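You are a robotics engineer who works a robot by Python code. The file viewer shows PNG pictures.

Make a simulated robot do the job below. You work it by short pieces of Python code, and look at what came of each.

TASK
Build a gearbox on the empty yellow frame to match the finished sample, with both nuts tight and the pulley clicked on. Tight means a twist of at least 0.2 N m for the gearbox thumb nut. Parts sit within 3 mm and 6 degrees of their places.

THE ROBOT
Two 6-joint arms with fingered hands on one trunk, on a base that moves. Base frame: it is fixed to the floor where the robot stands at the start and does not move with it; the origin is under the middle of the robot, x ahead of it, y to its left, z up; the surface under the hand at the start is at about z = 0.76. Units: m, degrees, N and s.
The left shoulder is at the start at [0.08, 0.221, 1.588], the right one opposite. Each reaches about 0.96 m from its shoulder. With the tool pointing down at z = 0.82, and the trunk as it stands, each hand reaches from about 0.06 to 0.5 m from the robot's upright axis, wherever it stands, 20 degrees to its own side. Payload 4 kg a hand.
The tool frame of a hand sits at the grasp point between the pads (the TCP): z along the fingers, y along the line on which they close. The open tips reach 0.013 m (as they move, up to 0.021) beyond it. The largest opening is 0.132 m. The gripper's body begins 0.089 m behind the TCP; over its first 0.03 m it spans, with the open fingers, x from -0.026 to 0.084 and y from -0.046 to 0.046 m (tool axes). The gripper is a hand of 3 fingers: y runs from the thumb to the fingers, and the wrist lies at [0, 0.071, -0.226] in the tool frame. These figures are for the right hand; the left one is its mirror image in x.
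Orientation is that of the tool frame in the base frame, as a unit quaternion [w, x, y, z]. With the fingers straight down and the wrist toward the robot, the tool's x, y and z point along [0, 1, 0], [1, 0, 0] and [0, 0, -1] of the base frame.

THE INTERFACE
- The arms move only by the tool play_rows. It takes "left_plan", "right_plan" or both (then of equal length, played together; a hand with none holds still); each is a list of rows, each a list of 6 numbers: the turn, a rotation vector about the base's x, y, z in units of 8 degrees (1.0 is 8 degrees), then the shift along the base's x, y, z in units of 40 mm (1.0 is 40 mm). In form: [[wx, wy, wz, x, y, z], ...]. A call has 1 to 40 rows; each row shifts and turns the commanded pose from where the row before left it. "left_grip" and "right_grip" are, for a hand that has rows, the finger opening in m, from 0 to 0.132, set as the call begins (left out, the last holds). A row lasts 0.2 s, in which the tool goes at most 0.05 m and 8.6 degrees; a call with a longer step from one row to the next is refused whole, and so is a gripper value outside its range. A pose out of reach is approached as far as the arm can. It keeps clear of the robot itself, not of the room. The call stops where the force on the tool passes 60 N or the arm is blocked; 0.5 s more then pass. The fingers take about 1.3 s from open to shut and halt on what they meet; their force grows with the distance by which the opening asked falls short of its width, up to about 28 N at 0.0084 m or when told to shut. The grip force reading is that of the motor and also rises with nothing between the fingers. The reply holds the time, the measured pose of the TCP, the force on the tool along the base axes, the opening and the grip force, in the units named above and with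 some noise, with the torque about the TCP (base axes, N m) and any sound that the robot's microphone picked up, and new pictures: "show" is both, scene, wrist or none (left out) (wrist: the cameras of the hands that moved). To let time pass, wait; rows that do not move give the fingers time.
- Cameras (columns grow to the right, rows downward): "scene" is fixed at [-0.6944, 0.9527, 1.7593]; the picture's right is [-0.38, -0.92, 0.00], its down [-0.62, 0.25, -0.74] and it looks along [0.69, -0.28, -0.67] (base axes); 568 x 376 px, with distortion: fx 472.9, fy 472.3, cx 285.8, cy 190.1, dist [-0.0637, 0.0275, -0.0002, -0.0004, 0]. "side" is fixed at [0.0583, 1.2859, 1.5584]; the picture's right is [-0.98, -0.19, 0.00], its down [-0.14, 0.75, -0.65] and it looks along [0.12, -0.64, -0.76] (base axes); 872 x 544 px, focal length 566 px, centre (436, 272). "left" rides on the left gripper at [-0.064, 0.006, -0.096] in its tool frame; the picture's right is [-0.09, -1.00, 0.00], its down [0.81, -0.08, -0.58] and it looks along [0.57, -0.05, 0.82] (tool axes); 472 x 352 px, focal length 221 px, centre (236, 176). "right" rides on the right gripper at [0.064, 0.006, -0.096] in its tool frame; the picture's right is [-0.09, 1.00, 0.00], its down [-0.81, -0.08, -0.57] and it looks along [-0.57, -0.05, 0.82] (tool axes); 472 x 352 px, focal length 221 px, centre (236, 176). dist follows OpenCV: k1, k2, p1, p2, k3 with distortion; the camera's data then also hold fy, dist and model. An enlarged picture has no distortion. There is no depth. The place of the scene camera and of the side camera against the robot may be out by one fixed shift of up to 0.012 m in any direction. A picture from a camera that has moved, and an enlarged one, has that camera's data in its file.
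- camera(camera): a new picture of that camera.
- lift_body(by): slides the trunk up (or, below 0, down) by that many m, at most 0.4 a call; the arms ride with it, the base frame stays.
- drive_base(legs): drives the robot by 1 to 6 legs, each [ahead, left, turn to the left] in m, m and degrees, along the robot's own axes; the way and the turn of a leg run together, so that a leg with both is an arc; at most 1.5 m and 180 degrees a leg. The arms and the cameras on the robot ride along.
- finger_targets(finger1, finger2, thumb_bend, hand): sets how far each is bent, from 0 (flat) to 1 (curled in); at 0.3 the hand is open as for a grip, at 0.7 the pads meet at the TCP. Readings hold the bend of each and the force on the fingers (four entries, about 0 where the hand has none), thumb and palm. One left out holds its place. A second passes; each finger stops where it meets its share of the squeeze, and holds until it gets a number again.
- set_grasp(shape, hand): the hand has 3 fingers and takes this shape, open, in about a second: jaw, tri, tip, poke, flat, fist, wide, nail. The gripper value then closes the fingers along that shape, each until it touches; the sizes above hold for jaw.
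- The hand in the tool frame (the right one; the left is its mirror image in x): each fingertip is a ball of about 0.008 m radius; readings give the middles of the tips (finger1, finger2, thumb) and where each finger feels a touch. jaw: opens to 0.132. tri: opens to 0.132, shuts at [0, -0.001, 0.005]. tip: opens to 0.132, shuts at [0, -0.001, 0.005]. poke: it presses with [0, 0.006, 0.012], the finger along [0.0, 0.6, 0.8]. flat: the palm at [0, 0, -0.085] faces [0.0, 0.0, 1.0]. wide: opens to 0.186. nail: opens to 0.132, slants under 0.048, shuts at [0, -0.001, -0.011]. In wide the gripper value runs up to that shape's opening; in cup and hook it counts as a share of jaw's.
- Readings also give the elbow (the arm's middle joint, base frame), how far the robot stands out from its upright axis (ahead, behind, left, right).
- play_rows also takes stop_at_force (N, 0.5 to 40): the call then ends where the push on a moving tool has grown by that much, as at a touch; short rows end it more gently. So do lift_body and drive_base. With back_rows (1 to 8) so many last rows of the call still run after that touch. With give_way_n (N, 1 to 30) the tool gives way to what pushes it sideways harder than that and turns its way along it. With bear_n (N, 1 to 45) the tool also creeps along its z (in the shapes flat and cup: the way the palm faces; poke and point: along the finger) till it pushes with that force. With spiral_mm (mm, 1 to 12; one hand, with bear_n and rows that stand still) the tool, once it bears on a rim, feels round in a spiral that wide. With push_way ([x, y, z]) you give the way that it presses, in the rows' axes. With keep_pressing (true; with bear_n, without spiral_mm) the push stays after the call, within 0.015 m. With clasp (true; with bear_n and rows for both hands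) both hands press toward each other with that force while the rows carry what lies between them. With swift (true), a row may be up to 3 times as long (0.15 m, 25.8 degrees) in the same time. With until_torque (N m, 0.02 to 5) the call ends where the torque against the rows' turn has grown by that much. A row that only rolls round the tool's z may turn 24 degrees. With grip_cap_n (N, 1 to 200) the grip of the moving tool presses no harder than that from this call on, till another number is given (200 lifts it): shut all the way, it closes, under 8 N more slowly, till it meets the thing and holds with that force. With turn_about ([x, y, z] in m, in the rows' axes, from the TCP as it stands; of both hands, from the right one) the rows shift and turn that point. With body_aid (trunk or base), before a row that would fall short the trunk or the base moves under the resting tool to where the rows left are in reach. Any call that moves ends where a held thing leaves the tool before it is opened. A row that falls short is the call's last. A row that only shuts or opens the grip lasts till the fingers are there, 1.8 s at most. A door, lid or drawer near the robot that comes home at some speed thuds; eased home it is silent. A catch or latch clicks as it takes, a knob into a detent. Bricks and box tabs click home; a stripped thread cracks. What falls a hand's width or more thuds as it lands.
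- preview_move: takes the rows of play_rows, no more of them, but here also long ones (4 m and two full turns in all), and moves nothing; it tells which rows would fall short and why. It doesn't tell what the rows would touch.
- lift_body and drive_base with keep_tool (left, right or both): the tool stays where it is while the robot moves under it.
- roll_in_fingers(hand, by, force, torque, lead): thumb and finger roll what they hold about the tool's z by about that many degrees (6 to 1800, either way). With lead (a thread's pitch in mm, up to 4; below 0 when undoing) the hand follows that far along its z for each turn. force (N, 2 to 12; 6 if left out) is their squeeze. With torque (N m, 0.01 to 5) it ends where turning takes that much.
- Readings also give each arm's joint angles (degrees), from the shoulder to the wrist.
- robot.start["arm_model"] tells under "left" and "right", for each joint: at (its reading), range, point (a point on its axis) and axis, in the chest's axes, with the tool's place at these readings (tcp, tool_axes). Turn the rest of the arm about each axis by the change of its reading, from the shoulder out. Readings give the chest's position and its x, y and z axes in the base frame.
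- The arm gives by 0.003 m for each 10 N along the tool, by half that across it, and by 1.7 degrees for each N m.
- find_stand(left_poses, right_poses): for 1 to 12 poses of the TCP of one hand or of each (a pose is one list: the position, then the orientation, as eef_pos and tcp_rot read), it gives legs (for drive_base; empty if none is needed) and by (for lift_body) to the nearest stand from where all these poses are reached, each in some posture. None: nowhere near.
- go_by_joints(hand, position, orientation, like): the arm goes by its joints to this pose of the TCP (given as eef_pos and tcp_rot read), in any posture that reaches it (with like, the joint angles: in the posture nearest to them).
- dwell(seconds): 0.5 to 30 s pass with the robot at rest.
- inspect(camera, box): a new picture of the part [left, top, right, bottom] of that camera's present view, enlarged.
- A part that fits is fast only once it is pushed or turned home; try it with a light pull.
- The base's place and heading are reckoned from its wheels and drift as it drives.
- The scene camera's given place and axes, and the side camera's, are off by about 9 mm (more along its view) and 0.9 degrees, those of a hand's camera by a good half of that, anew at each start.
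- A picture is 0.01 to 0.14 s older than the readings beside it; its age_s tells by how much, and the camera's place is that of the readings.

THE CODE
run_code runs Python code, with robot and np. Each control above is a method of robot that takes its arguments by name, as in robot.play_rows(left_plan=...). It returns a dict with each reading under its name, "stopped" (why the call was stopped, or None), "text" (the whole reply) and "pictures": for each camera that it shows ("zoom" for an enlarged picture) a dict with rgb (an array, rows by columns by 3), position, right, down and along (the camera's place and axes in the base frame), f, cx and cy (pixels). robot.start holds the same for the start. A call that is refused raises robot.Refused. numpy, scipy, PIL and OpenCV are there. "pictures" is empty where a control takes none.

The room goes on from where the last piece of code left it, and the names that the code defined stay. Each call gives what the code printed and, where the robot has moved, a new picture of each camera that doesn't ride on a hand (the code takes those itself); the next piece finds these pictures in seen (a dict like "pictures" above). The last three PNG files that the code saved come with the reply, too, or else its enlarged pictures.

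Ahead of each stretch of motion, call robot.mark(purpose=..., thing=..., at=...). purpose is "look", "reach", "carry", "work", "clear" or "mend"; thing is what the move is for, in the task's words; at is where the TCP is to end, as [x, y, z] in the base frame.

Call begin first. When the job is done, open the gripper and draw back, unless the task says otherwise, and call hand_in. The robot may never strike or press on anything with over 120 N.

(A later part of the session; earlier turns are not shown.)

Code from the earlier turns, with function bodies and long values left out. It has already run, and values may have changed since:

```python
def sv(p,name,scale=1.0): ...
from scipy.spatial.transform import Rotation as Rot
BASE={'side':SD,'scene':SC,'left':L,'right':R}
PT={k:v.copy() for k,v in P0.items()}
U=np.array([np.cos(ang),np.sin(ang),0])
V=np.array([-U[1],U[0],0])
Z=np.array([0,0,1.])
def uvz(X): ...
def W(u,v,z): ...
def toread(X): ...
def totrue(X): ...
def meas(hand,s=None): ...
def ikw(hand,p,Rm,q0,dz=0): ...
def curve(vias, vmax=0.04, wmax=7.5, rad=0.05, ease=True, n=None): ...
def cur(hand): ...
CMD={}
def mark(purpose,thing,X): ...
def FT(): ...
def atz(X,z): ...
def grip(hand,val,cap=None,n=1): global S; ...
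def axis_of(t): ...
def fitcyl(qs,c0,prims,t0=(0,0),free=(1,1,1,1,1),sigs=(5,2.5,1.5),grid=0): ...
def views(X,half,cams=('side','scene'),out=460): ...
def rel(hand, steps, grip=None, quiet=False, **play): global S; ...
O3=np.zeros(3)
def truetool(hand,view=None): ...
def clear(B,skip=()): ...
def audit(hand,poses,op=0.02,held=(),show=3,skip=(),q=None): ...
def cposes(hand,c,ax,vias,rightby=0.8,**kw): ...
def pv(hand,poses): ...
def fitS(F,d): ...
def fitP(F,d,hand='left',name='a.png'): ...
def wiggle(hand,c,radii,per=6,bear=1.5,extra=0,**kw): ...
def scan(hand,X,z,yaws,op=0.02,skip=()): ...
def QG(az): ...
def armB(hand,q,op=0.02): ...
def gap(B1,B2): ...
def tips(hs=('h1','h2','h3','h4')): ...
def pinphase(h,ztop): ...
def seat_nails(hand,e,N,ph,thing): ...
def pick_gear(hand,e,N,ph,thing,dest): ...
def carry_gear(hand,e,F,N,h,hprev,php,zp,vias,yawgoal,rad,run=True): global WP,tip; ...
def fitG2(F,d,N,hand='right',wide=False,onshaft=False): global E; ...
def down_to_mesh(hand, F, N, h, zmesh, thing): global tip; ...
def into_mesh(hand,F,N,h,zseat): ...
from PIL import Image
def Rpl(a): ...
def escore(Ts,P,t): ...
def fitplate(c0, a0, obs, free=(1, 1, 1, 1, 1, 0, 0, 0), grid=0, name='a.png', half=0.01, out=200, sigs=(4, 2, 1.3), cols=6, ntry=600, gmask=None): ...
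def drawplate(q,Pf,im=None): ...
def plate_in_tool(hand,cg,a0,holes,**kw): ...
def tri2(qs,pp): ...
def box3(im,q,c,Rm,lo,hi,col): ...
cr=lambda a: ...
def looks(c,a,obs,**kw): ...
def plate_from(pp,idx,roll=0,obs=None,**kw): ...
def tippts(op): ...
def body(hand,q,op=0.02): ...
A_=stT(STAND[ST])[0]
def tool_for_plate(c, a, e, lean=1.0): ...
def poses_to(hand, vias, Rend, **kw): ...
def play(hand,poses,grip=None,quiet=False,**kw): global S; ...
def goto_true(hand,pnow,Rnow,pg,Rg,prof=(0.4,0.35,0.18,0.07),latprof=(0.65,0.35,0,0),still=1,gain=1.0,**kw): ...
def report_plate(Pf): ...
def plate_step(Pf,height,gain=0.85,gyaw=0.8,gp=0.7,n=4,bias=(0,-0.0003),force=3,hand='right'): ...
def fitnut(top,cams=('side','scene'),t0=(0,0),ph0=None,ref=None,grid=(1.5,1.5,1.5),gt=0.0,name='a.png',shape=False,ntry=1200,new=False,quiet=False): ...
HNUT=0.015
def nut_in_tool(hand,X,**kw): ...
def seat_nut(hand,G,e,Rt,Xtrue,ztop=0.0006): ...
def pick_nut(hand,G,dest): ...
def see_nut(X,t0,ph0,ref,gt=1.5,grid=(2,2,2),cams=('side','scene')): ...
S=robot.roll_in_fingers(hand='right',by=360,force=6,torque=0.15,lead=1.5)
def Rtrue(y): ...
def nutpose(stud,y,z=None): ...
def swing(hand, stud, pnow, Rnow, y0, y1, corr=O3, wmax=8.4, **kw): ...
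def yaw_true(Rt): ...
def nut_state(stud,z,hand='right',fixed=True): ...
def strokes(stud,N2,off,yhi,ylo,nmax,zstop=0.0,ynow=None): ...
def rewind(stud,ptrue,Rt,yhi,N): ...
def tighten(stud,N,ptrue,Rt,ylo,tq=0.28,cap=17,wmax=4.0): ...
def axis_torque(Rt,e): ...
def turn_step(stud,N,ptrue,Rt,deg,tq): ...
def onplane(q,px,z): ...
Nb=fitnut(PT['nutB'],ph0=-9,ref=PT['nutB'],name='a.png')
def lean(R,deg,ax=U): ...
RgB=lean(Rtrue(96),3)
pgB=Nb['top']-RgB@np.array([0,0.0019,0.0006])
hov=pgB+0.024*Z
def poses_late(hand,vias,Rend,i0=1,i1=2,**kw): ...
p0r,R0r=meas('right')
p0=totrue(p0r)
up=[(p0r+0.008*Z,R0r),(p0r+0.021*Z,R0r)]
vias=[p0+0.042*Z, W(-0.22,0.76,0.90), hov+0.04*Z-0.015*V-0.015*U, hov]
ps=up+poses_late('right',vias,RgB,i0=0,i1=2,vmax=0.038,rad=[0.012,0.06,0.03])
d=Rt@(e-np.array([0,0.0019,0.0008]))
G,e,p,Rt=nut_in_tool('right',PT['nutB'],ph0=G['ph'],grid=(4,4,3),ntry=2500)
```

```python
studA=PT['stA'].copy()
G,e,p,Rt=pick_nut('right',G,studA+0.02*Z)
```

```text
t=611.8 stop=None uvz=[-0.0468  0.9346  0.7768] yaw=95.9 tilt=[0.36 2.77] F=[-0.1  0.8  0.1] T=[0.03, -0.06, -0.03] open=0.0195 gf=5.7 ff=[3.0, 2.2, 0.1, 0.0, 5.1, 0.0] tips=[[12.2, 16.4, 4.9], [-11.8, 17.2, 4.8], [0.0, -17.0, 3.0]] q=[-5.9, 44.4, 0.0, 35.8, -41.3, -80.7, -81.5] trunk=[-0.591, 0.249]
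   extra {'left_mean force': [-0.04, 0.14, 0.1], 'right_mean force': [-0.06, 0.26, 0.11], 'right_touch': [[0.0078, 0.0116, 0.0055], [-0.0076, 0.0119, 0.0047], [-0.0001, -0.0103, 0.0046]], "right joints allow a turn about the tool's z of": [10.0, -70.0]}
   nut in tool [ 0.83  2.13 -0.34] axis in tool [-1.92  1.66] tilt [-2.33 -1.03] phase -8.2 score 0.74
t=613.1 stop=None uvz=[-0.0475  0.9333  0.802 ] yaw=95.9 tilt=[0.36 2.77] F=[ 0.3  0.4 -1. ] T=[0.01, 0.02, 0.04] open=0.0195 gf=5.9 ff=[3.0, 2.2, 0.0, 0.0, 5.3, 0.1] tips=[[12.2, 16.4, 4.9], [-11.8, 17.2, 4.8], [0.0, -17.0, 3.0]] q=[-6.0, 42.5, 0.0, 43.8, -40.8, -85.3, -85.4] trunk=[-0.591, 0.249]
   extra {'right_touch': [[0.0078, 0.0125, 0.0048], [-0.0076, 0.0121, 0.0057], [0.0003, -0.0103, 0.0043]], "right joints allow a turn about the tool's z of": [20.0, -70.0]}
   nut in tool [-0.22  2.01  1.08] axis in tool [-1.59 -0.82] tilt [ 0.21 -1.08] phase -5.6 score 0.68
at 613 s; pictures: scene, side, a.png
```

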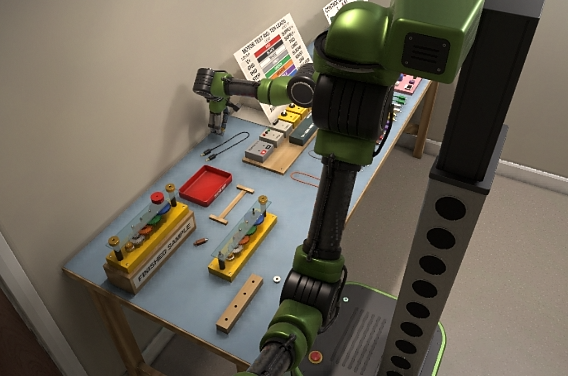

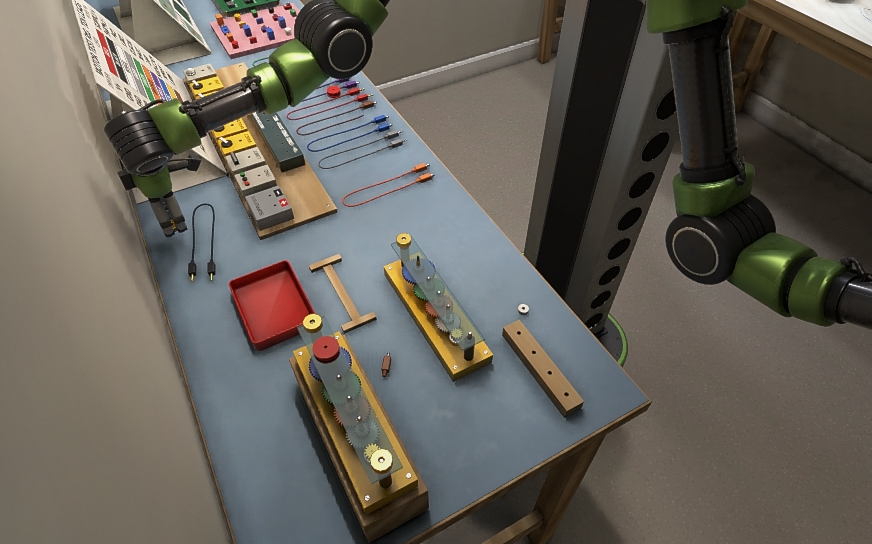

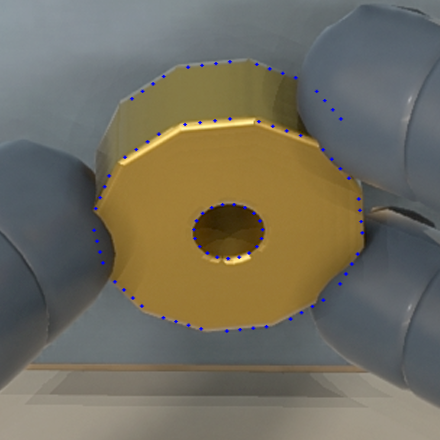

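```python
print(HNUT, uvz(studA), CMD['right'] is not None)
pT,RT=truetool('right'); eN=e.copy(); axT=Rt.T@G['ax']
pc,Rc=CMD['right']; Rn=A_@Rc
# use the tool-frame place of the nut with the commanded pose
axT=np.array([-0.025,0.0,-1]); axT/=np.linalg.norm(axT)
ax=Rn@axT; foot=totrue(pc)+Rn@eN-HNUT*ax
print(uvz(foot),uvz(ax))
for yend in (215,222,228):
    dy=yend-96
    vias=[(foot+0.03*Z-0.005*U-0.005*V,0),(W(-0.14,0.84,0.865),dy*0.2),(W(-0.30,0.70,0.885),dy*0.55),(W(-0.50,0.61,0.885),dy*0.92),(atz(studA,0.878),dy),(studA+0.006*Z,dy)]
    ps=cposes('right',foot,ax,vias,vmax=0.02,rad=[0.015,0.06,0.08,0.03,0.012])
    print(yend,len(ps),pv('right',ps))
qA=audit('right',ps,0.02,held=[((0,0.002,0.009),0.013)],show=3,skip=('table',))
```

```text
0.015 [-0.557   0.588   0.8526] True
[-0.0497  0.9338  0.7865] [-0.0026 -0.0275  0.9996]
215 35 every row is in reach
222 35 every row is in reach
228 35 every row is in reach
0 [-0.049  0.932  0.812] [ -6  42   0  45 -41 -86 -86] dq 1 0.0 (18, 'wall', 34) (50, 'wall', 0) other arm 429
3 [-0.079  0.901  0.848] [ -9  34   0  66 -40 -93 -98] dq 7 0.0 (23, 'rig', 0) (30, 'rig', 0) other arm 421
6 [-0.118  0.861  0.869] [ -13   27    0   81  -39  -94 -110] dq 5 0.0 (33, 'rig', 15) (33, 'rig', 0) other arm 409
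9 [-0.161  0.821  0.883] [ -18   21    0   92  -37  -94 -119] dq 3 0.0 (68, 'rig', 15) (74, 'rig', 0) other arm 399
12 [-0.206  0.782  0.889] [ -24   17    0  100  -34  -94 -126] dq 2 0.0 (89, 'tray', 8) (82, 'tray', 0) other arm 393
15 [-0.251  0.744  0.895] [ -30   14    0  106  -31  -92 -133] dq 2 0.0 (95, 'tray', 15) (91, 'tray', 0) other arm 366
18 [-0.3    0.709  0.899] [ -37   12    0  109  -28  -91 -138] dq 2 0.0 (85, 'nB', 11) (99, 'plate', 0) other arm 315
21 [-0.352  0.679  0.901] [ -43   12    0  109  -24  -89 -144] dq 2 0.0 (60, 'nB', 4) (71, 'nB', 0) other arm 271
24 [-0.407  0.654  0.901] [ -49   14    0  106  -20  -85 -150] dq 2 0.0 (49, 'sh4', 2) (54, 'plate', 0) other arm 234
27 [-0.462  0.629  0.901] [ -53   17    0  102  -15  -82 -157] dq 2 0.0 (44, 'sh2', 8) (42, 'plate', 0) other arm 198
30 [-0.518  0.605  0.899] [ -58   21    0   96  -10  -78 -163] dq 2 0.0 (40, 'sh1', 1) (36, 'plate', 0) other arm 166
33 [-0.558  0.59   0.881] [ -61   24    0   88   -7  -73 -167] dq 2 0.0 (20, 'stA', 0) (6, 'stA', 0) other arm 151
34 [-0.558  0.59   0.875] [ -61   24    0   88   -7  -72 -167] dq 1 0.0 (16, 'stA', 0) (0, 'stA', 0) other arm 153
at 613 s; pictures: scene, side
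```

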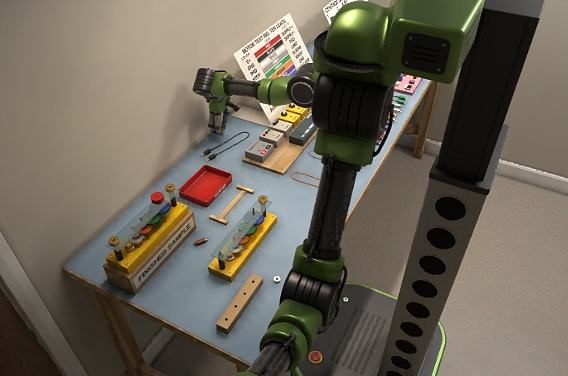

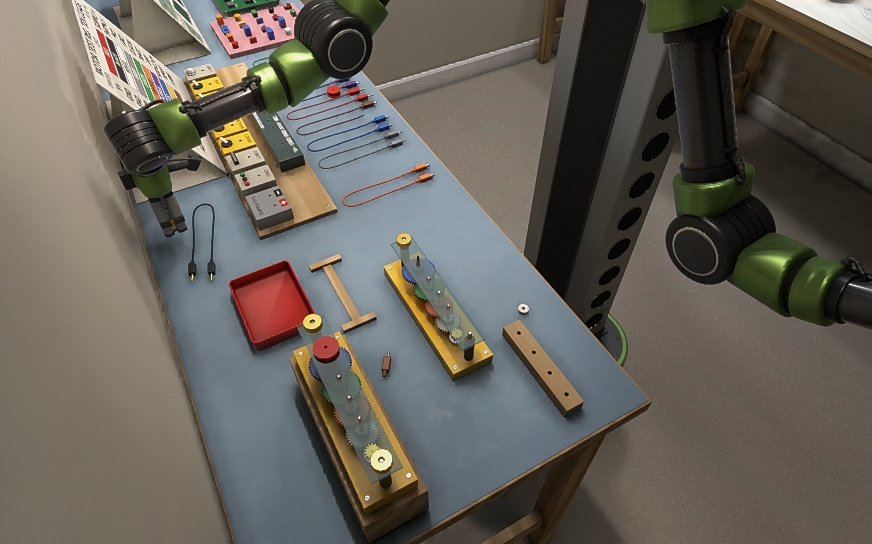

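```python
tips()
qt=views(studA-0.005*Z,0.013,out=440); Ft=fitcyl(qt,studA,[('circ',0,3),('sil',-1,-10,3)],free=(1,1,1,0,0),sigs=(3,2),grid=2); print((uvz(Ft['c']-studA)*1000).round(2),Ft['score']); sv(np.hstack(Ft['ims']),'a.png')
NB=see_nut(atz(PT['stB'],FT()+0.0687),(0,0),None,PT['stB'],gt=0,grid=(0.6,0.6,1.5))
```

```text
h1 [ 0.08 -0.43 57.96] 0.58
h2 [-0.55 -0.54 58.  ] 0.5
h3 [-0.22 -0.36 57.8 ] 0.55
h4 [ 0.29 -0.44 74.1 ] 0.63
[-0.2   0.07 -1.01] 0.6089576797476739
nut top [-0.01 -0.    2.9 ] foot [ -0.01  -0.   -12.1 ] tilt [0. 0.] phase -12.3 score 0.79 top over frame 68.8
at 613 s; pictures: a.png, b.png
```

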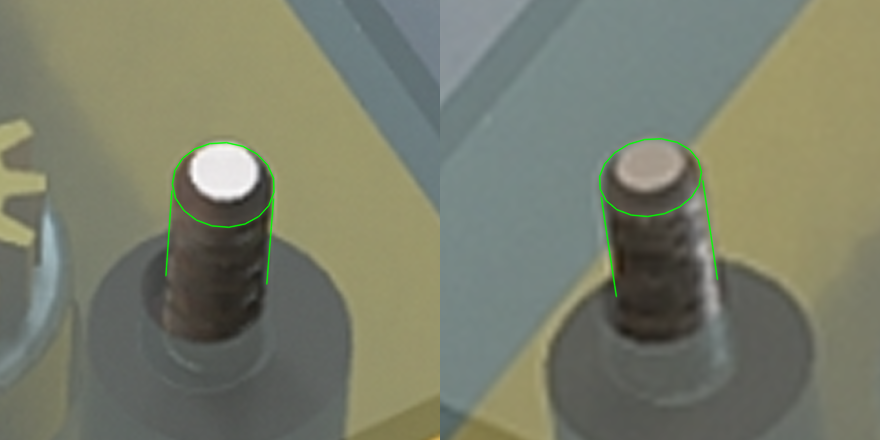

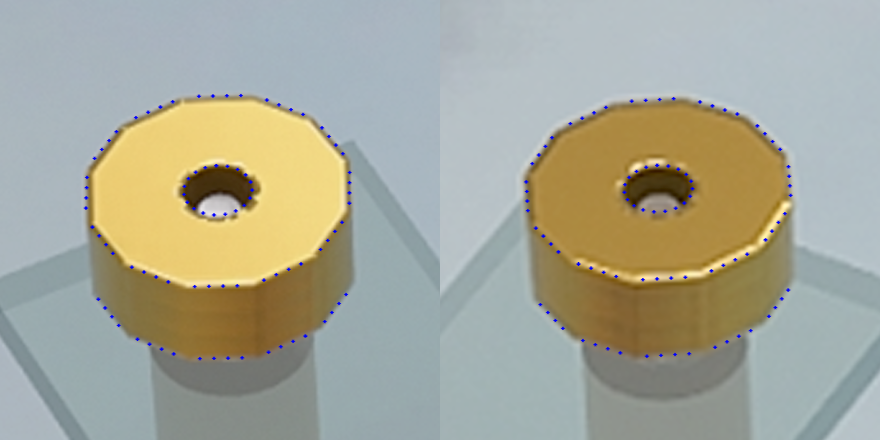

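```python
dy=222-96
vias=[(foot+0.03*Z-0.005*U-0.005*V,0),(W(-0.14,0.84,0.865),dy*0.2),(W(-0.30,0.70,0.885),dy*0.55),(W(-0.50,0.61,0.885),dy*0.92),(atz(studA,0.876),dy),(studA+0.0045*Z,dy)]
ps=cposes('right',foot,ax,vias,vmax=0.0185,rad=[0.015,0.06,0.08,0.03,0.012]); print(len(ps),pv('right',ps))
mark('carry','thumb nut',totrue(ps[-1][0]))
play('right',ps)
N2=see_nut(studA+0.0195*Z,(0,0),None,studA,gt=3,grid=(4,4,3))
G,e,p,Rt=nut_in_tool('right',N2['top'],ph0=N2['ph'],grid=(3,3,3),gt=2,t0=N2['tilt'],ntry=2500)
```

```text
38 every row is in reach
38 rows
t=621.1 stop=None uvz=[-0.556   0.5909  0.8714] yaw=221.8 tilt=[-1.04 -0.91] F=[ 0.4  0.5 -0.1] T=[-0.03, -0.01, -0.01] open=0.0187 gf=5.5 ff=[2.8, 2.9, 0.1, 0.0, 5.3, 0.1] tips=[[12.2, 16.4, 4.9], [-11.8, 17.2, 4.8], [-0.1, -17.6, 3.9]] q=[-61.5, 23.1, 0.0, 88.3, -12.2, -73.1, -160.0] trunk=[-0.591, 0.249]
   extra {'right_touch': [[0.0086, 0.0119, 0.0053], [-0.0077, 0.0107, 0.0056], [0.0007, -0.0108, 0.0043]], "right joints allow a turn about the tool's z of": [90.0, -10.0]}
nut top [ 1.14  1.31 19.6 ] foot [1.49 1.22 4.61] tilt [-1.35  0.35] phase -5.7 score 0.5 top over frame 85.58
   nut in tool [0.23 1.49 0.55] axis in tool [-2.45 -1.73] tilt [-2.02  0.64] phase -0.7 score 0.64
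at 621 s; pictures: scene, side, b.png, a.png
```

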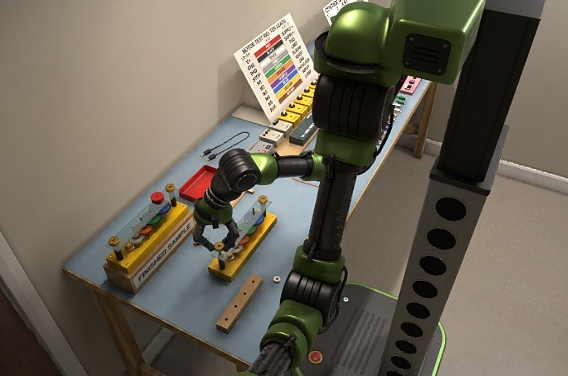

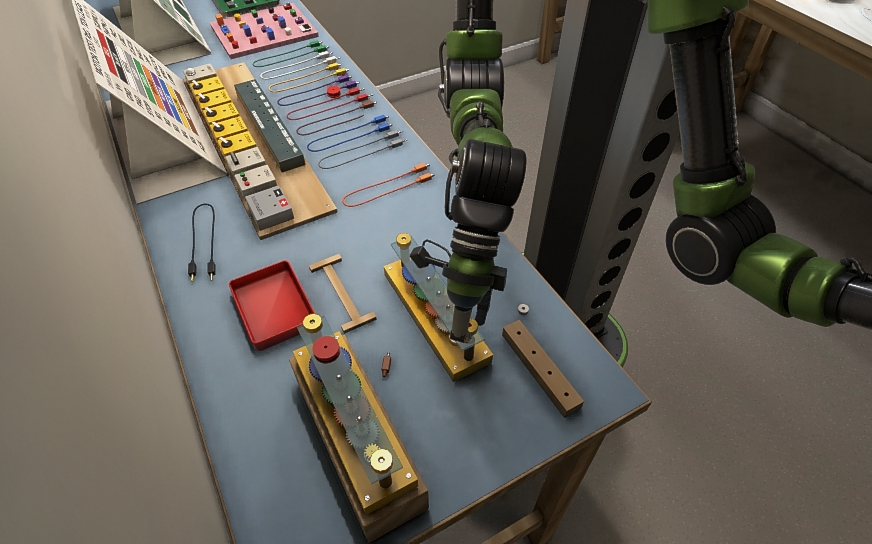

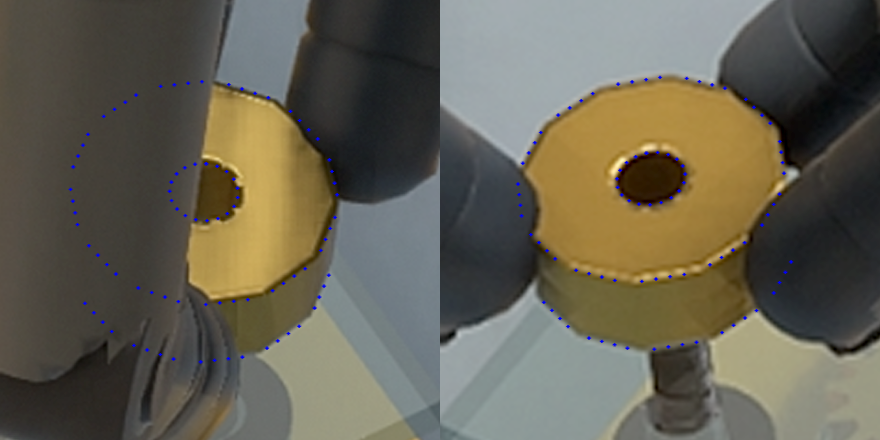

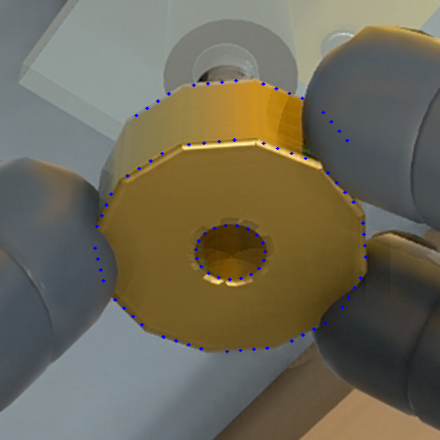

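```python
stud=studA-0.00015*U+0.00005*V
axn=axis_of((-1.5,0.45)); w=np.cross(axn,Z)*0.9; tcp=N2['top']-Rt@e
ft=N2['c']; goal=atz(stud,stud[2]+0.0018)
d=(goal-ft); d[:2]*=0.85; d=d+np.cross(w,tcp-ft)
mark('carry','thumb nut',cur('right')[:3]+d)
rel('right',[(d*[0.65,0.65,0.5],w*0.6),(d*[0.35,0.35,0.5],w*0.4),(O3,O3)])
N2=see_nut(N2['top']+d,(0,0),N2['ph'],stud,gt=2,grid=(2,2,2))
```

```text
t=621.9 stop=None uvz=[-0.5578  0.5898  0.8696] yaw=221.8 tilt=[-2.35 -0.12] F=[-0.2 -0.4  0.9] T=[-0.01, 0.01, 0.0] open=0.0187 gf=5.9 ff=[3.2, 3.0, 0.0, 0.0, 5.9, 0.1] tips=[[12.2, 16.4, 4.9], [-11.8, 17.2, 4.8], [-0.5, -17.0, 3.1]] q=[-61.6, 22.0, 0.0, 89.3, -12.5, -71.4, -159.5] trunk=[-0.591, 0.249]
   extra {'right_touch': [[0.0077, 0.0125, 0.0043], [-0.0085, 0.0113, 0.005], [0.0004, -0.0112, 0.0042]], "right joints allow a turn about the tool's z of": [90.0, -10.0]}
nut top [ 0.7   0.4  17.42] foot [0.25 1.21 2.45] tilt [ 1.71 -3.09] phase -3.9 score 0.49 top over frame 83.4
at 622 s; pictures: scene, side, b.png
```

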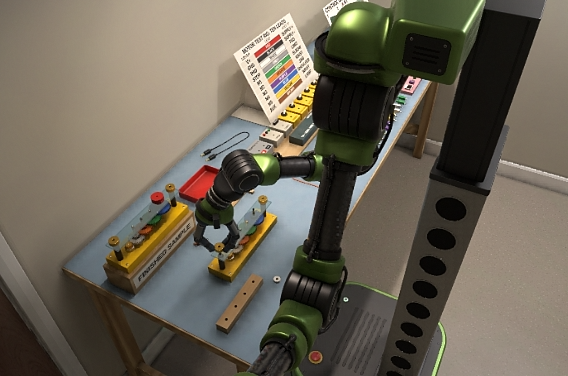

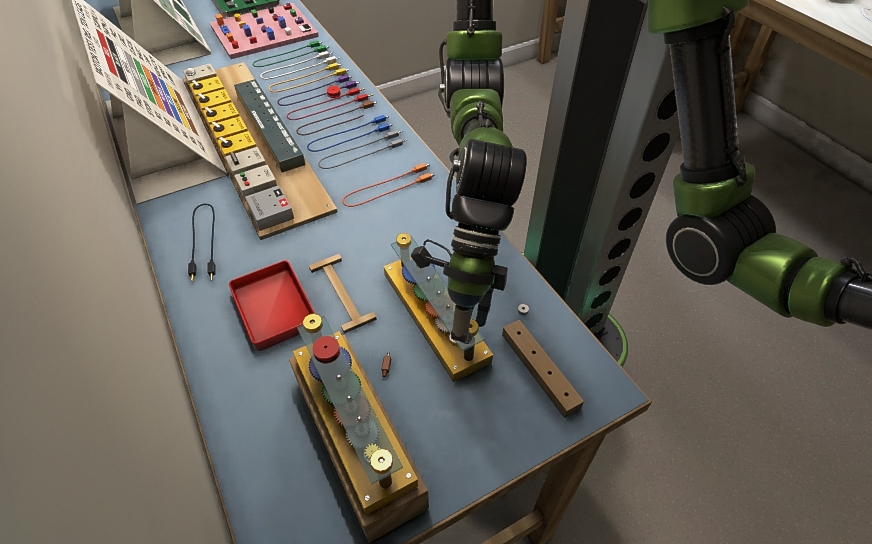

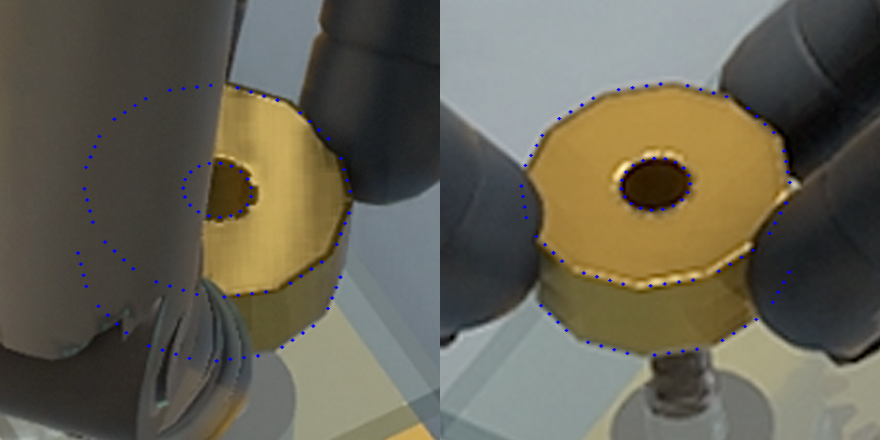

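```python
for k in range(3):
    G,e,p,Rt=nut_in_tool('right',N2['top'],ph0=-2,grid=(3,3,3),gt=3,t0=(0,0),ntry=2500)
Image.open('a.png').save('c.png')
for k in range(3):
    N2=see_nut(N2['top'],(0,0),-3,stud,gt=2,grid=(1,1,1))
for k in range(2):
    N3=see_nut(N2['top'],(0,0),-3,stud,gt=0,grid=(1,1,1))
```

```text
nut in tool [0.05 1.87 0.7 ] axis in tool [-2.95  0.73] tilt [ 0.68 -2.46] phase -1.9 score 0.65
   nut in tool [0.12 1.89 0.63] axis in tool [-3.07  0.68] tilt [ 0.56 -2.5 ] phase -1.8 score 0.65
   nut in tool [0.03 1.88 0.74] axis in tool [-2.99  0.67] tilt [ 0.61 -2.43] phase -1.8 score 0.65
nut top [ 0.76  0.49 17.28] foot [0.36 1.19 2.3 ] tilt [ 1.52 -2.66] phase -4.2 score 0.49 top over frame 83.25
nut top [ 0.72  0.55 17.26] foot [0.45 0.97 2.27] tilt [ 1.03 -1.59] phase -4.7 score 0.5 top over frame 83.24
nut top [ 0.77  0.44 17.33] foot [0.38 1.18 2.35] tilt [ 1.52 -2.83] phase -4.5 score 0.49 top over frame 83.3
nut top [ 0.77  0.53 17.27] foot [0.77 0.53 2.27] tilt [0. 0.] phase -3.1 score 0.49 top over frame 83.24
nut top [ 0.76  0.54 17.28] foot [0.76 0.54 2.28] tilt [0. 0.] phase -3.4 score 0.49 top over frame 83.26
at 622 s; pictures: a.png, c.png, b.png
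```

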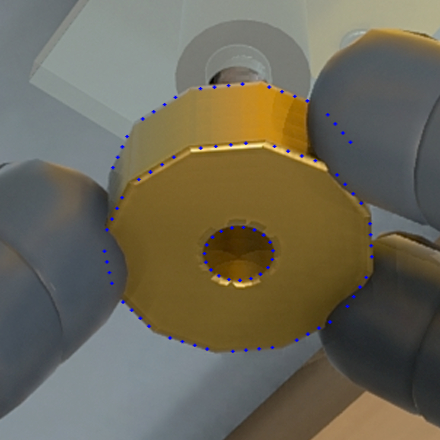

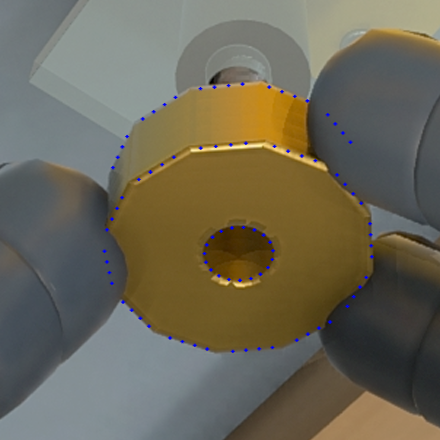

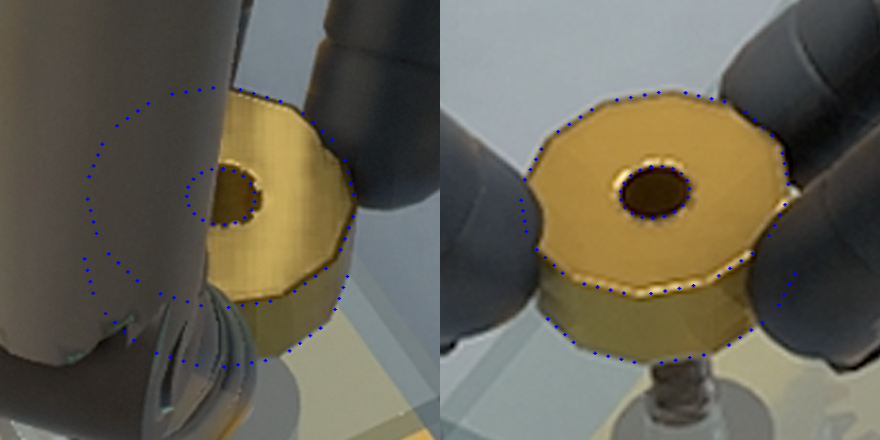

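```python
axn=axis_of((0.8,-2.3)); w=np.cross(axn,Z)*0.8; top=N3['top']; tcp=top-Rt@e
ft=top-HNUT*axn; goal=atz(stud,stud[2]+0.0012)
d=(goal-ft); d[:2]*=0.8; d=d+np.cross(w,tcp-ft); print(uvz(d)*1000)
rel('right',[(d*[0.6,0.6,0.5],w*0.6),(d*[0.4,0.4,0.5],w*0.4),(O3,O3)])
N2=see_nut(top+d,(0,0),-3,stud,gt=2,grid=(1.5,1.5,1.5))
G,e,p,Rt=nut_in_tool('right',N2['top'],ph0=-2,grid=(3,3,3),gt=3,t0=(0,0),ntry=2500)
```

```text
[-0.6158 -0.4049 -1.1339]
t=622.8 stop=None uvz=[-0.559   0.5894  0.8683] yaw=222.2 tilt=[-1.74 -2.14] F=[ 0.1  0.2 -1.3] T=[-0.02, 0.0, 0.02] open=0.0187 gf=6.0 ff=[3.2, 2.9, 0.0, 0.0, 5.9, 0.0] tips=[[12.2, 16.4, 4.9], [-11.8, 17.2, 4.8], [-0.5, -17.0, 3.1]] q=[-61.0, 23.0, 0.0, 88.0, -10.5, -72.5, -160.2] trunk=[-0.591, 0.249]
   extra {'right_touch': [[0.0077, 0.0115, 0.0051], [-0.008, 0.0114, 0.0052], [-0.0002, -0.0106, 0.004]], "right joints allow a turn about the tool's z of": [90.0, -10.0]}
nut top [ 0.16 -0.55 15.98] foot [ 0.08 -0.66  0.98] tilt [0.32 0.41] phase -5.0 score 0.51 top over frame 81.95
   nut in tool [0.48 1.91 0.23] axis in tool [-2.85 -0.4 ] tilt [-0.67  0.62] phase -3.1 score 0.63
at 623 s; pictures: scene, side, b.png, a.png
```

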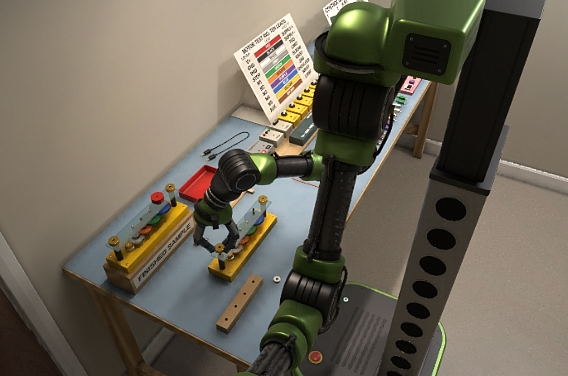

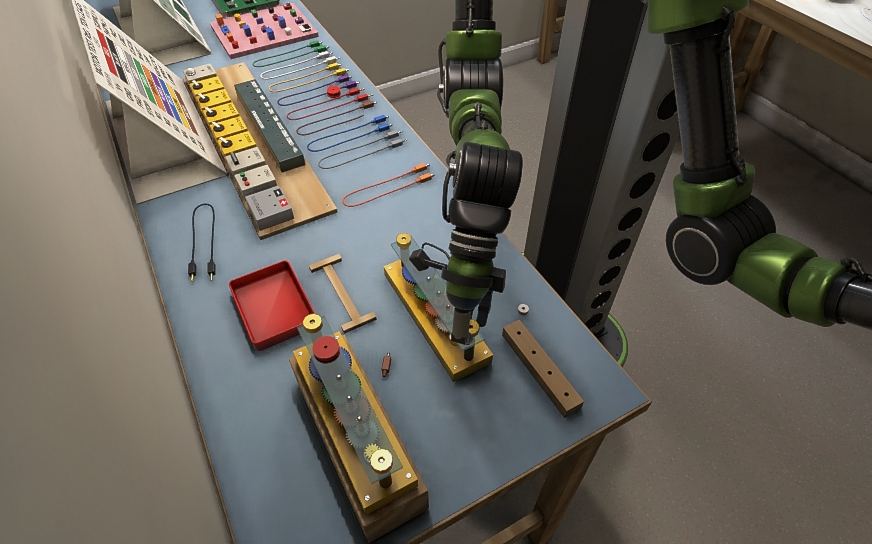

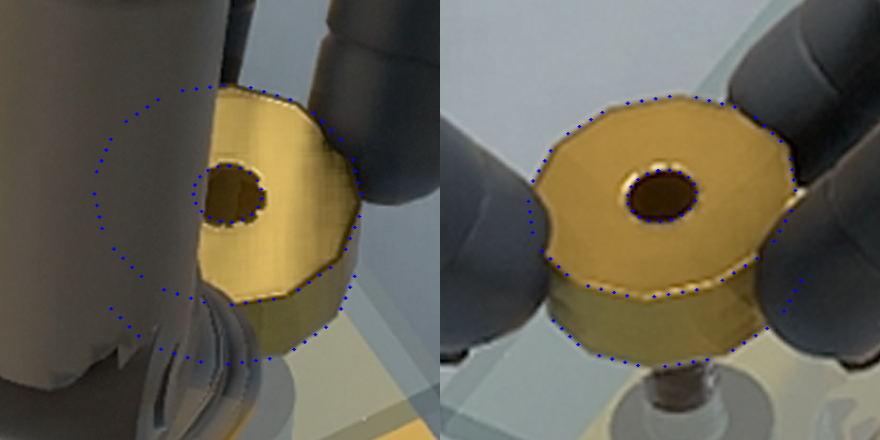

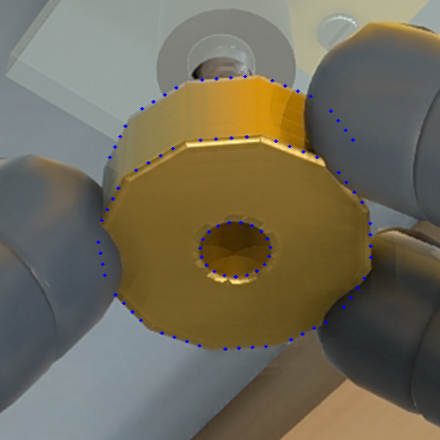

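```python
mark('carry','thumb nut',cur('right')[:3]-0.0095*Z)
rel('right',[(0.0004*V-0.0006*Z,O3)]+[(-0.0015*Z,O3)]*4+[(-0.001*Z,O3)]*3+[(O3,O3)],stop_at_force=1.5)
N2=see_nut(atz(stud,FT()+0.0735),(0,0),-3,stud,gt=2,grid=(1.5,1.5,4))
G,e,p,Rt=nut_in_tool('right',N2['top'],ph0=-2,grid=(3,3,3),gt=3,t0=(0,0),ntry=2500)
```

```text
t=625.0 stop=stopped in row 8 (right hand): the force on the tool changed by as much as was asked; the commanded pose now lies on the row's line, as far along as the tool got uvz=[-0.5592  0.5887  0.8597] yaw=222.2 tilt=[-1.65 -2.22] F=[ 0.7  0.2 -1.2] T=[-0.01, -0.02, 0.0] open=0.0178 gf=6.0 ff=[3.2, 3.0, 0.0, 0.0, 5.6, 0.0] tips=[[12.1, 17.0, 6.6], [-11.8, 17.2, 4.8], [-0.5, -17.0, 3.1]] q=[-61.0, 22.8, 0.0, 86.8, -10.5, -71.3, -160.1] trunk=[-0.591, 0.249]
   extra {'right_touch': [[0.0081, 0.012, 0.0061], [-0.0077, 0.0121, 0.0056], [-0.0005, -0.0098, 0.0042]], "right joints allow a turn about the tool's z of": [90.0, -10.0], 'stopped in row 8 (right hand)': "the force on the tool changed by as much as was asked; the commanded pose now lies on the row's line, as far along as the tool got"}
nut top [ 0.   -0.02  7.01] foot [ 0.03 -0.08 -7.99] tilt [-0.13  0.24] phase -5.3 score 0.49 top over frame 72.98
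   nut in tool [0.28 2.14 0.89] axis in tool [-2.96  0.72] tilt [-0.07 -0.24] phase -0.1 score 0.65
at 625 s; pictures: scene, side, b.png, a.png
```

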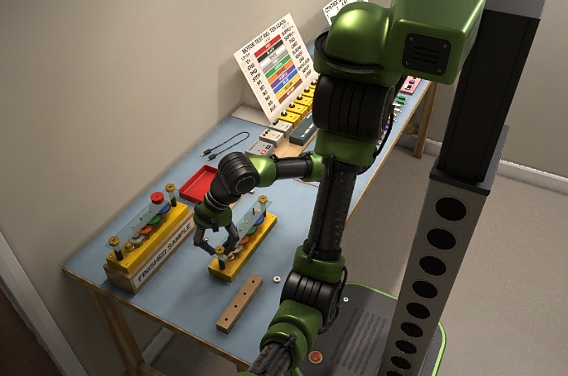

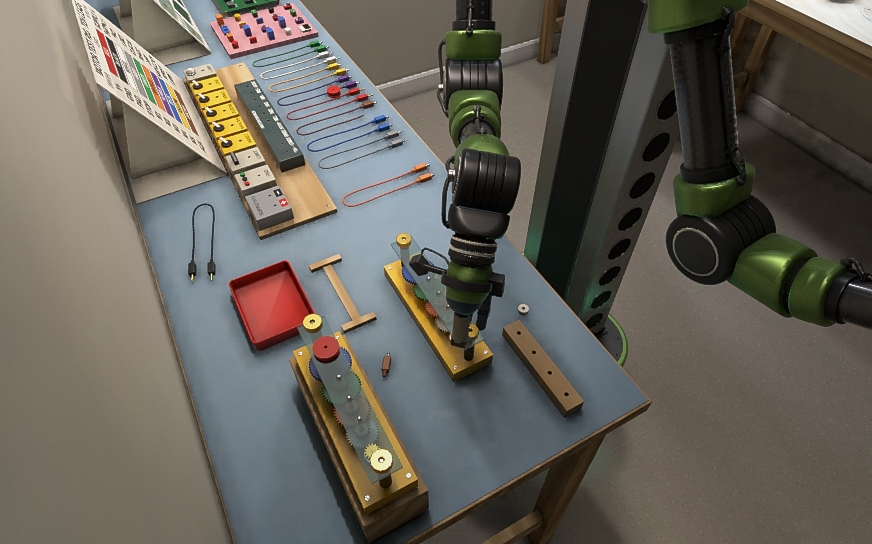

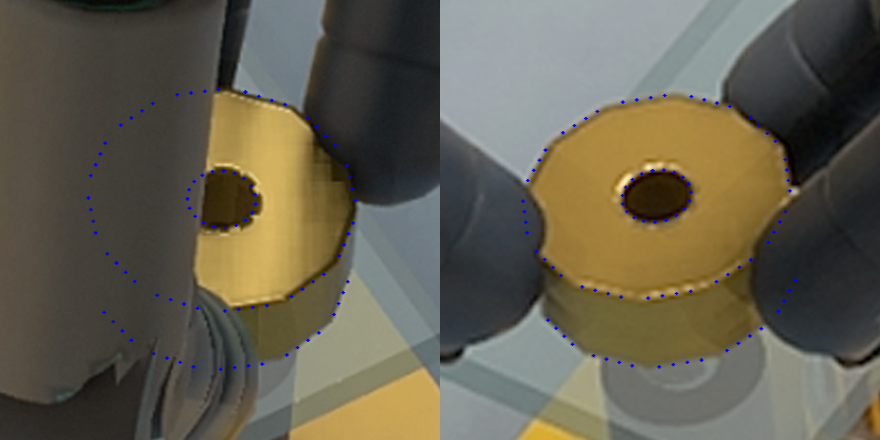

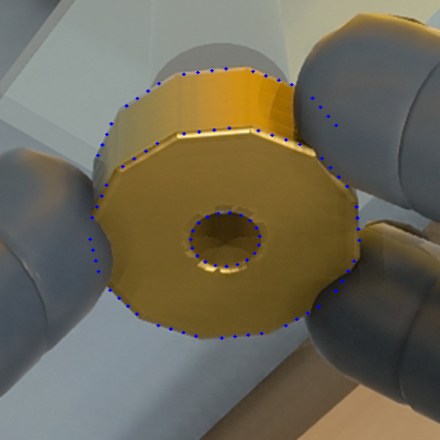

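```python
ptrue=N2['top']-Rt@e
def rigid_turn(stud,ptrue,deg,wmax=8.4,dz=0.0):
    c=atz(stud,ptrue[2]); n=int(np.ceil(abs(deg)/wmax)); steps=[]; pp=ptrue
    for i in range(1,n+1):
        p1=c+Rot.from_rotvec(-np.radians(deg*i/n)*Z).apply(ptrue-c)+dz*i/n*Z; steps.append((p1-pp,-np.radians(deg/n)*Z)); pp=p1
    return steps
st=rigid_turn(stud,ptrue,86,dz=-0.0003)
rows=[[float(x) for x in np.r_[np.degrees(A_.T@w_)/8,A_.T@d_/0.04]] for d_,w_ in st]
print(robot.preview_move(right_plan=rows)['text'][:300])
ZG=FT()+0.0715; EXY=(-0.0001,0.0022)
qq=np.array(S['right_joint angles'])
for y in (228,222,200,180,160,140,132,126):
    p_,R_=nutpose(stud,y); qq,er=ikw('right',toread(p_),A_.T@R_,qq); print(y,qq.round(),round(er,4),clear(body('right',qq,0.031),skip=('plate','stA','pilA')))
```

```text
every row is in reach
right fingertips at the last pose, as now bent (base frame): [[0.084, 0.798, 0.855], [0.086, 0.822, 0.857], [0.119, 0.807, 0.857]]
228 [ -61.   23.    0.   86.   -9.  -70. -166.] 0.0 (28, 'sh1', 4)
222 [ -62.   23.    0.   85.  -13.  -71. -160.] 0.0 (30, 'sh1', 4)
200 [ -64.   26.    0.   82.  -27.  -78. -137.] 0.0 (39, 'sh1', 0)
180 [ -66.   29.    0.   77.  -36.  -87. -118.] 0.0 (44, 'motor', 0)
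160 [ -66.   33.    0.   70.  -40.  -98. -101.] 0.0 (46, 'motor', 15)
140 [ -66.   37.    0.   62.  -40. -108.  -84.] 0.0 (42, 'motor', 15)
132 [ -66.   39.    0.   59.  -39. -112.  -77.] 0.0 (39, 'sh1', 14)
126 [ -65.   40.    0.   57.  -38. -114.  -71.] 0.0 (37, 'sh1', 14)
at 625 s; pictures: scene, side
```

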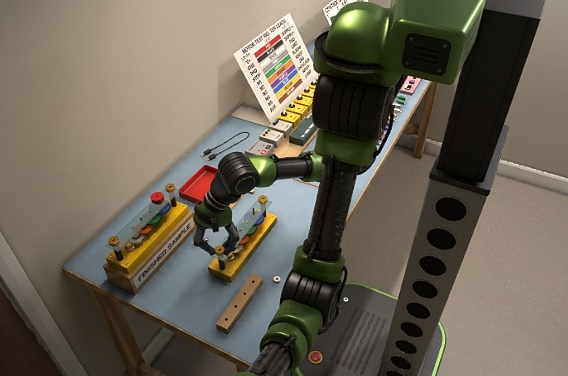

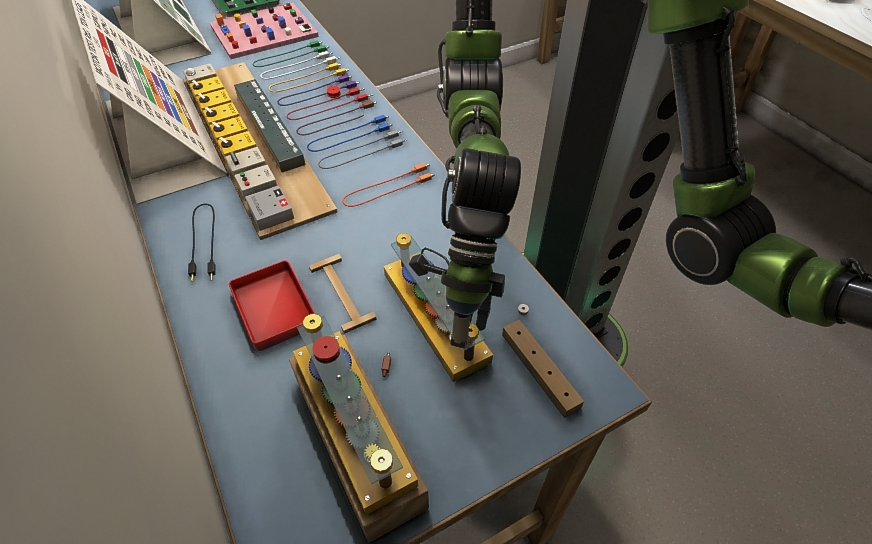

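```python
for deg in (100,110,120,135,150,180):
    st=rigid_turn(stud,ptrue,deg,dz=-0.0003)
    rows=[[float(x) for x in np.r_[np.degrees(A_.T@w_)/8,A_.T@d_/0.04]] for d_,w_ in st]
    print(deg,robot.preview_move(right_plan=rows)['text'].split('\n')[0][:250])
qq=np.array([-65,40,0,57,-38,-114,-71.])
ps_=[(toread(nutpose(stud,y)[0]),A_.T@nutpose(stud,y)[1]) for y in range(126,50,-8)]
audit('right',ps_,0.031,show=1,skip=('plate','stA','pilA'),q=qq)
```

```text
100 every row is in reach
110 right hand would fall short: row 13, 14 (row 13: joint 5 at its end (1 is at the shoulder); short by 0.002 m and 4.0 degrees; the last pose is in reach with the trunk moved by 0.05 m; with body_aid the robot looks for a place from which the rows are 
120 right hand would fall short: row 13, 14, 15 (row 13: joint 5 at its end (1 is at the shoulder); short by 0.001 m and 7.0 degrees; the last pose is in reach with the trunk moved by 0.1 m; with body_aid the robot looks for a place from which the rows a
135 right hand would fall short: row 13, 14, 15, 16, 17 (row 13: joint 5 at its end (1 is at the shoulder); short by 0.001 m and 6.0 degrees; no clear posture reaches the last pose from here; it does with the base 0.0 m ahead and 0.45 to the left and the
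150 right hand would fall short: row 13, 14, 15, 16, 17, 18 (row 13: joint 5 at its end (1 is at the shoulder); short by 0.002 m and 8.0 degrees; no clear posture reaches the last pose from here; it does with the base 0.0 m ahead and 0.45 to the left and
180 right hand would fall short: row 13, 14, 15, 16, 17, 18, 19, 20, 21, 22 (row 13: joint 5 at its end (1 is at the shoulder); short by 0.002 m and 8.0 degrees; the last pose is in reach with the trunk moved by 0.05 m; with body_aid the robot looks for 
0 [-0.555  0.589  0.858] [ -65   40    0   57  -38 -114  -71] dq 0 0.0 (37, 'sh1', 14)  other arm 143
1 [-0.555  0.589  0.858] [ -65   42    0   54  -35 -115  -63] dq 8 0.0179 (40, 'motor', 15)  other arm 145
2 [-0.555  0.589  0.858] [ -64   44    0   50  -32 -115  -56] dq 8 0.0378 (42, 'motor', 15)  other arm 148
3 [-0.555  0.588  0.858] [ -64   46    0   48  -28 -115  -47] dq 8 0.0555 (46, 'motor', 15)  other arm 151
4 [-0.555  0.588  0.858] [ -63   47    0   45  -24 -115  -39] dq 9 0.0707 (50, 'motor', 15)  other arm 156
5 [-0.555  0.588  0.858] [ -62   48    0   43  -19 -115  -30] dq 9 0.083 (49, 'frame', 15)  other arm 160
6 [-0.555  0.587  0.858] [ -62   49    0   41  -13 -115  -21] dq 9 0.0922 (49, 'frame', 15)  other arm 164
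7 [-0.555  0.587  0.858] [ -61   50    0   40   -7 -115  -12] dq 9 0.0981 (50, 'frame', 15)  other arm 166
8 [-0.555  0.587  0.858] [ -60   50    0   40   -1 -115   -2] dq 9 0.1006 (50, 'frame', 15)  other arm 169
9 [-0.555  0.587  0.858] [ -59   50    0   40    4 -115    7] dq 9 0.0997 (51, 'frame', 15)  other arm 174
at 625 s; pictures: scene, side
```

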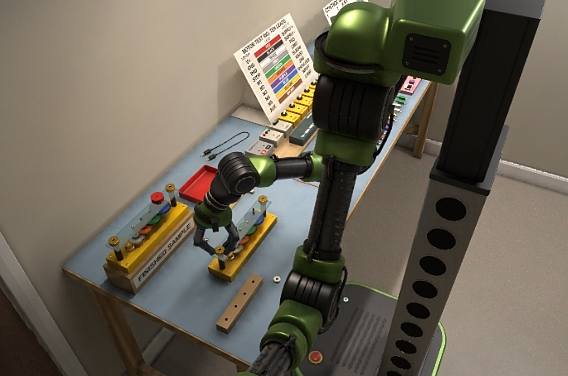

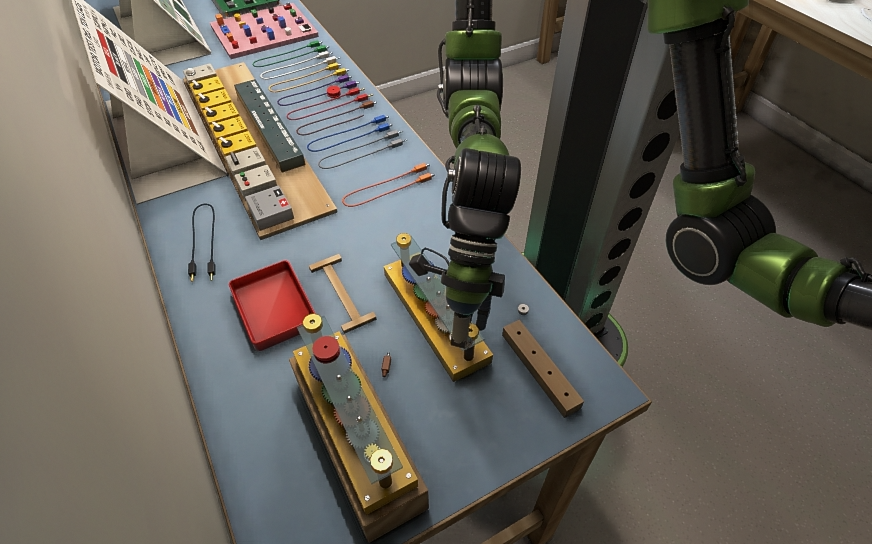

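```python
mark('work','thumb nut',ptrue)
rel('right',rigid_turn(stud,ptrue,92,dz=-0.0003),until_torque=0.1)
N2,ptrue,Rt=nut_state(stud,N2['top'][2]); print(yaw_true(Rt),(uvz(ptrue-nutpose(stud,yaw_true(Rt))[0])*1000).round(2),S.get('heard'))
```

```text
t=627.6 stop=None uvz=[-0.5567  0.5889  0.8612] yaw=130.2 tilt=[-1.84  1.94] F=[ 1.1 -2.2 -2.7] T=[-0.03, 0.0, 0.05] open=0.0176 gf=5.5 ff=[4.0, 2.7, 0.1, 0.0, 4.9, 0.0] tips=[[11.9, 18.1, 6.6], [-11.8, 17.2, 4.8], [-0.5, -17.0, 3.1]] q=[-66.2, 36.8, 0.0, 63.9, -39.8, -112.8, -74.6] trunk=[-0.591, 0.249]
   extra {'right_touch': [[0.0075, 0.0128, 0.0063], [-0.0083, 0.0121, 0.0046], [0.0002, -0.01, 0.0035]], "right joints allow a turn about the tool's z of": [0.0, -100.0]}
nut top [ 0.5  -0.31  6.26] foot [ 0.5  -0.31 -8.74] tilt [0. 0.] phase -1.8 score 0.38 top over frame 72.24
   nut in tool [0.28 2.32 2.44] axis in tool [-2.63  0.15] tilt [0. 0.] phase -1.2 score 0.66
130.15159848041685 [-0.07  0.28  3.18] None
at 628 s; pictures: scene, side, b.png, a.png
```

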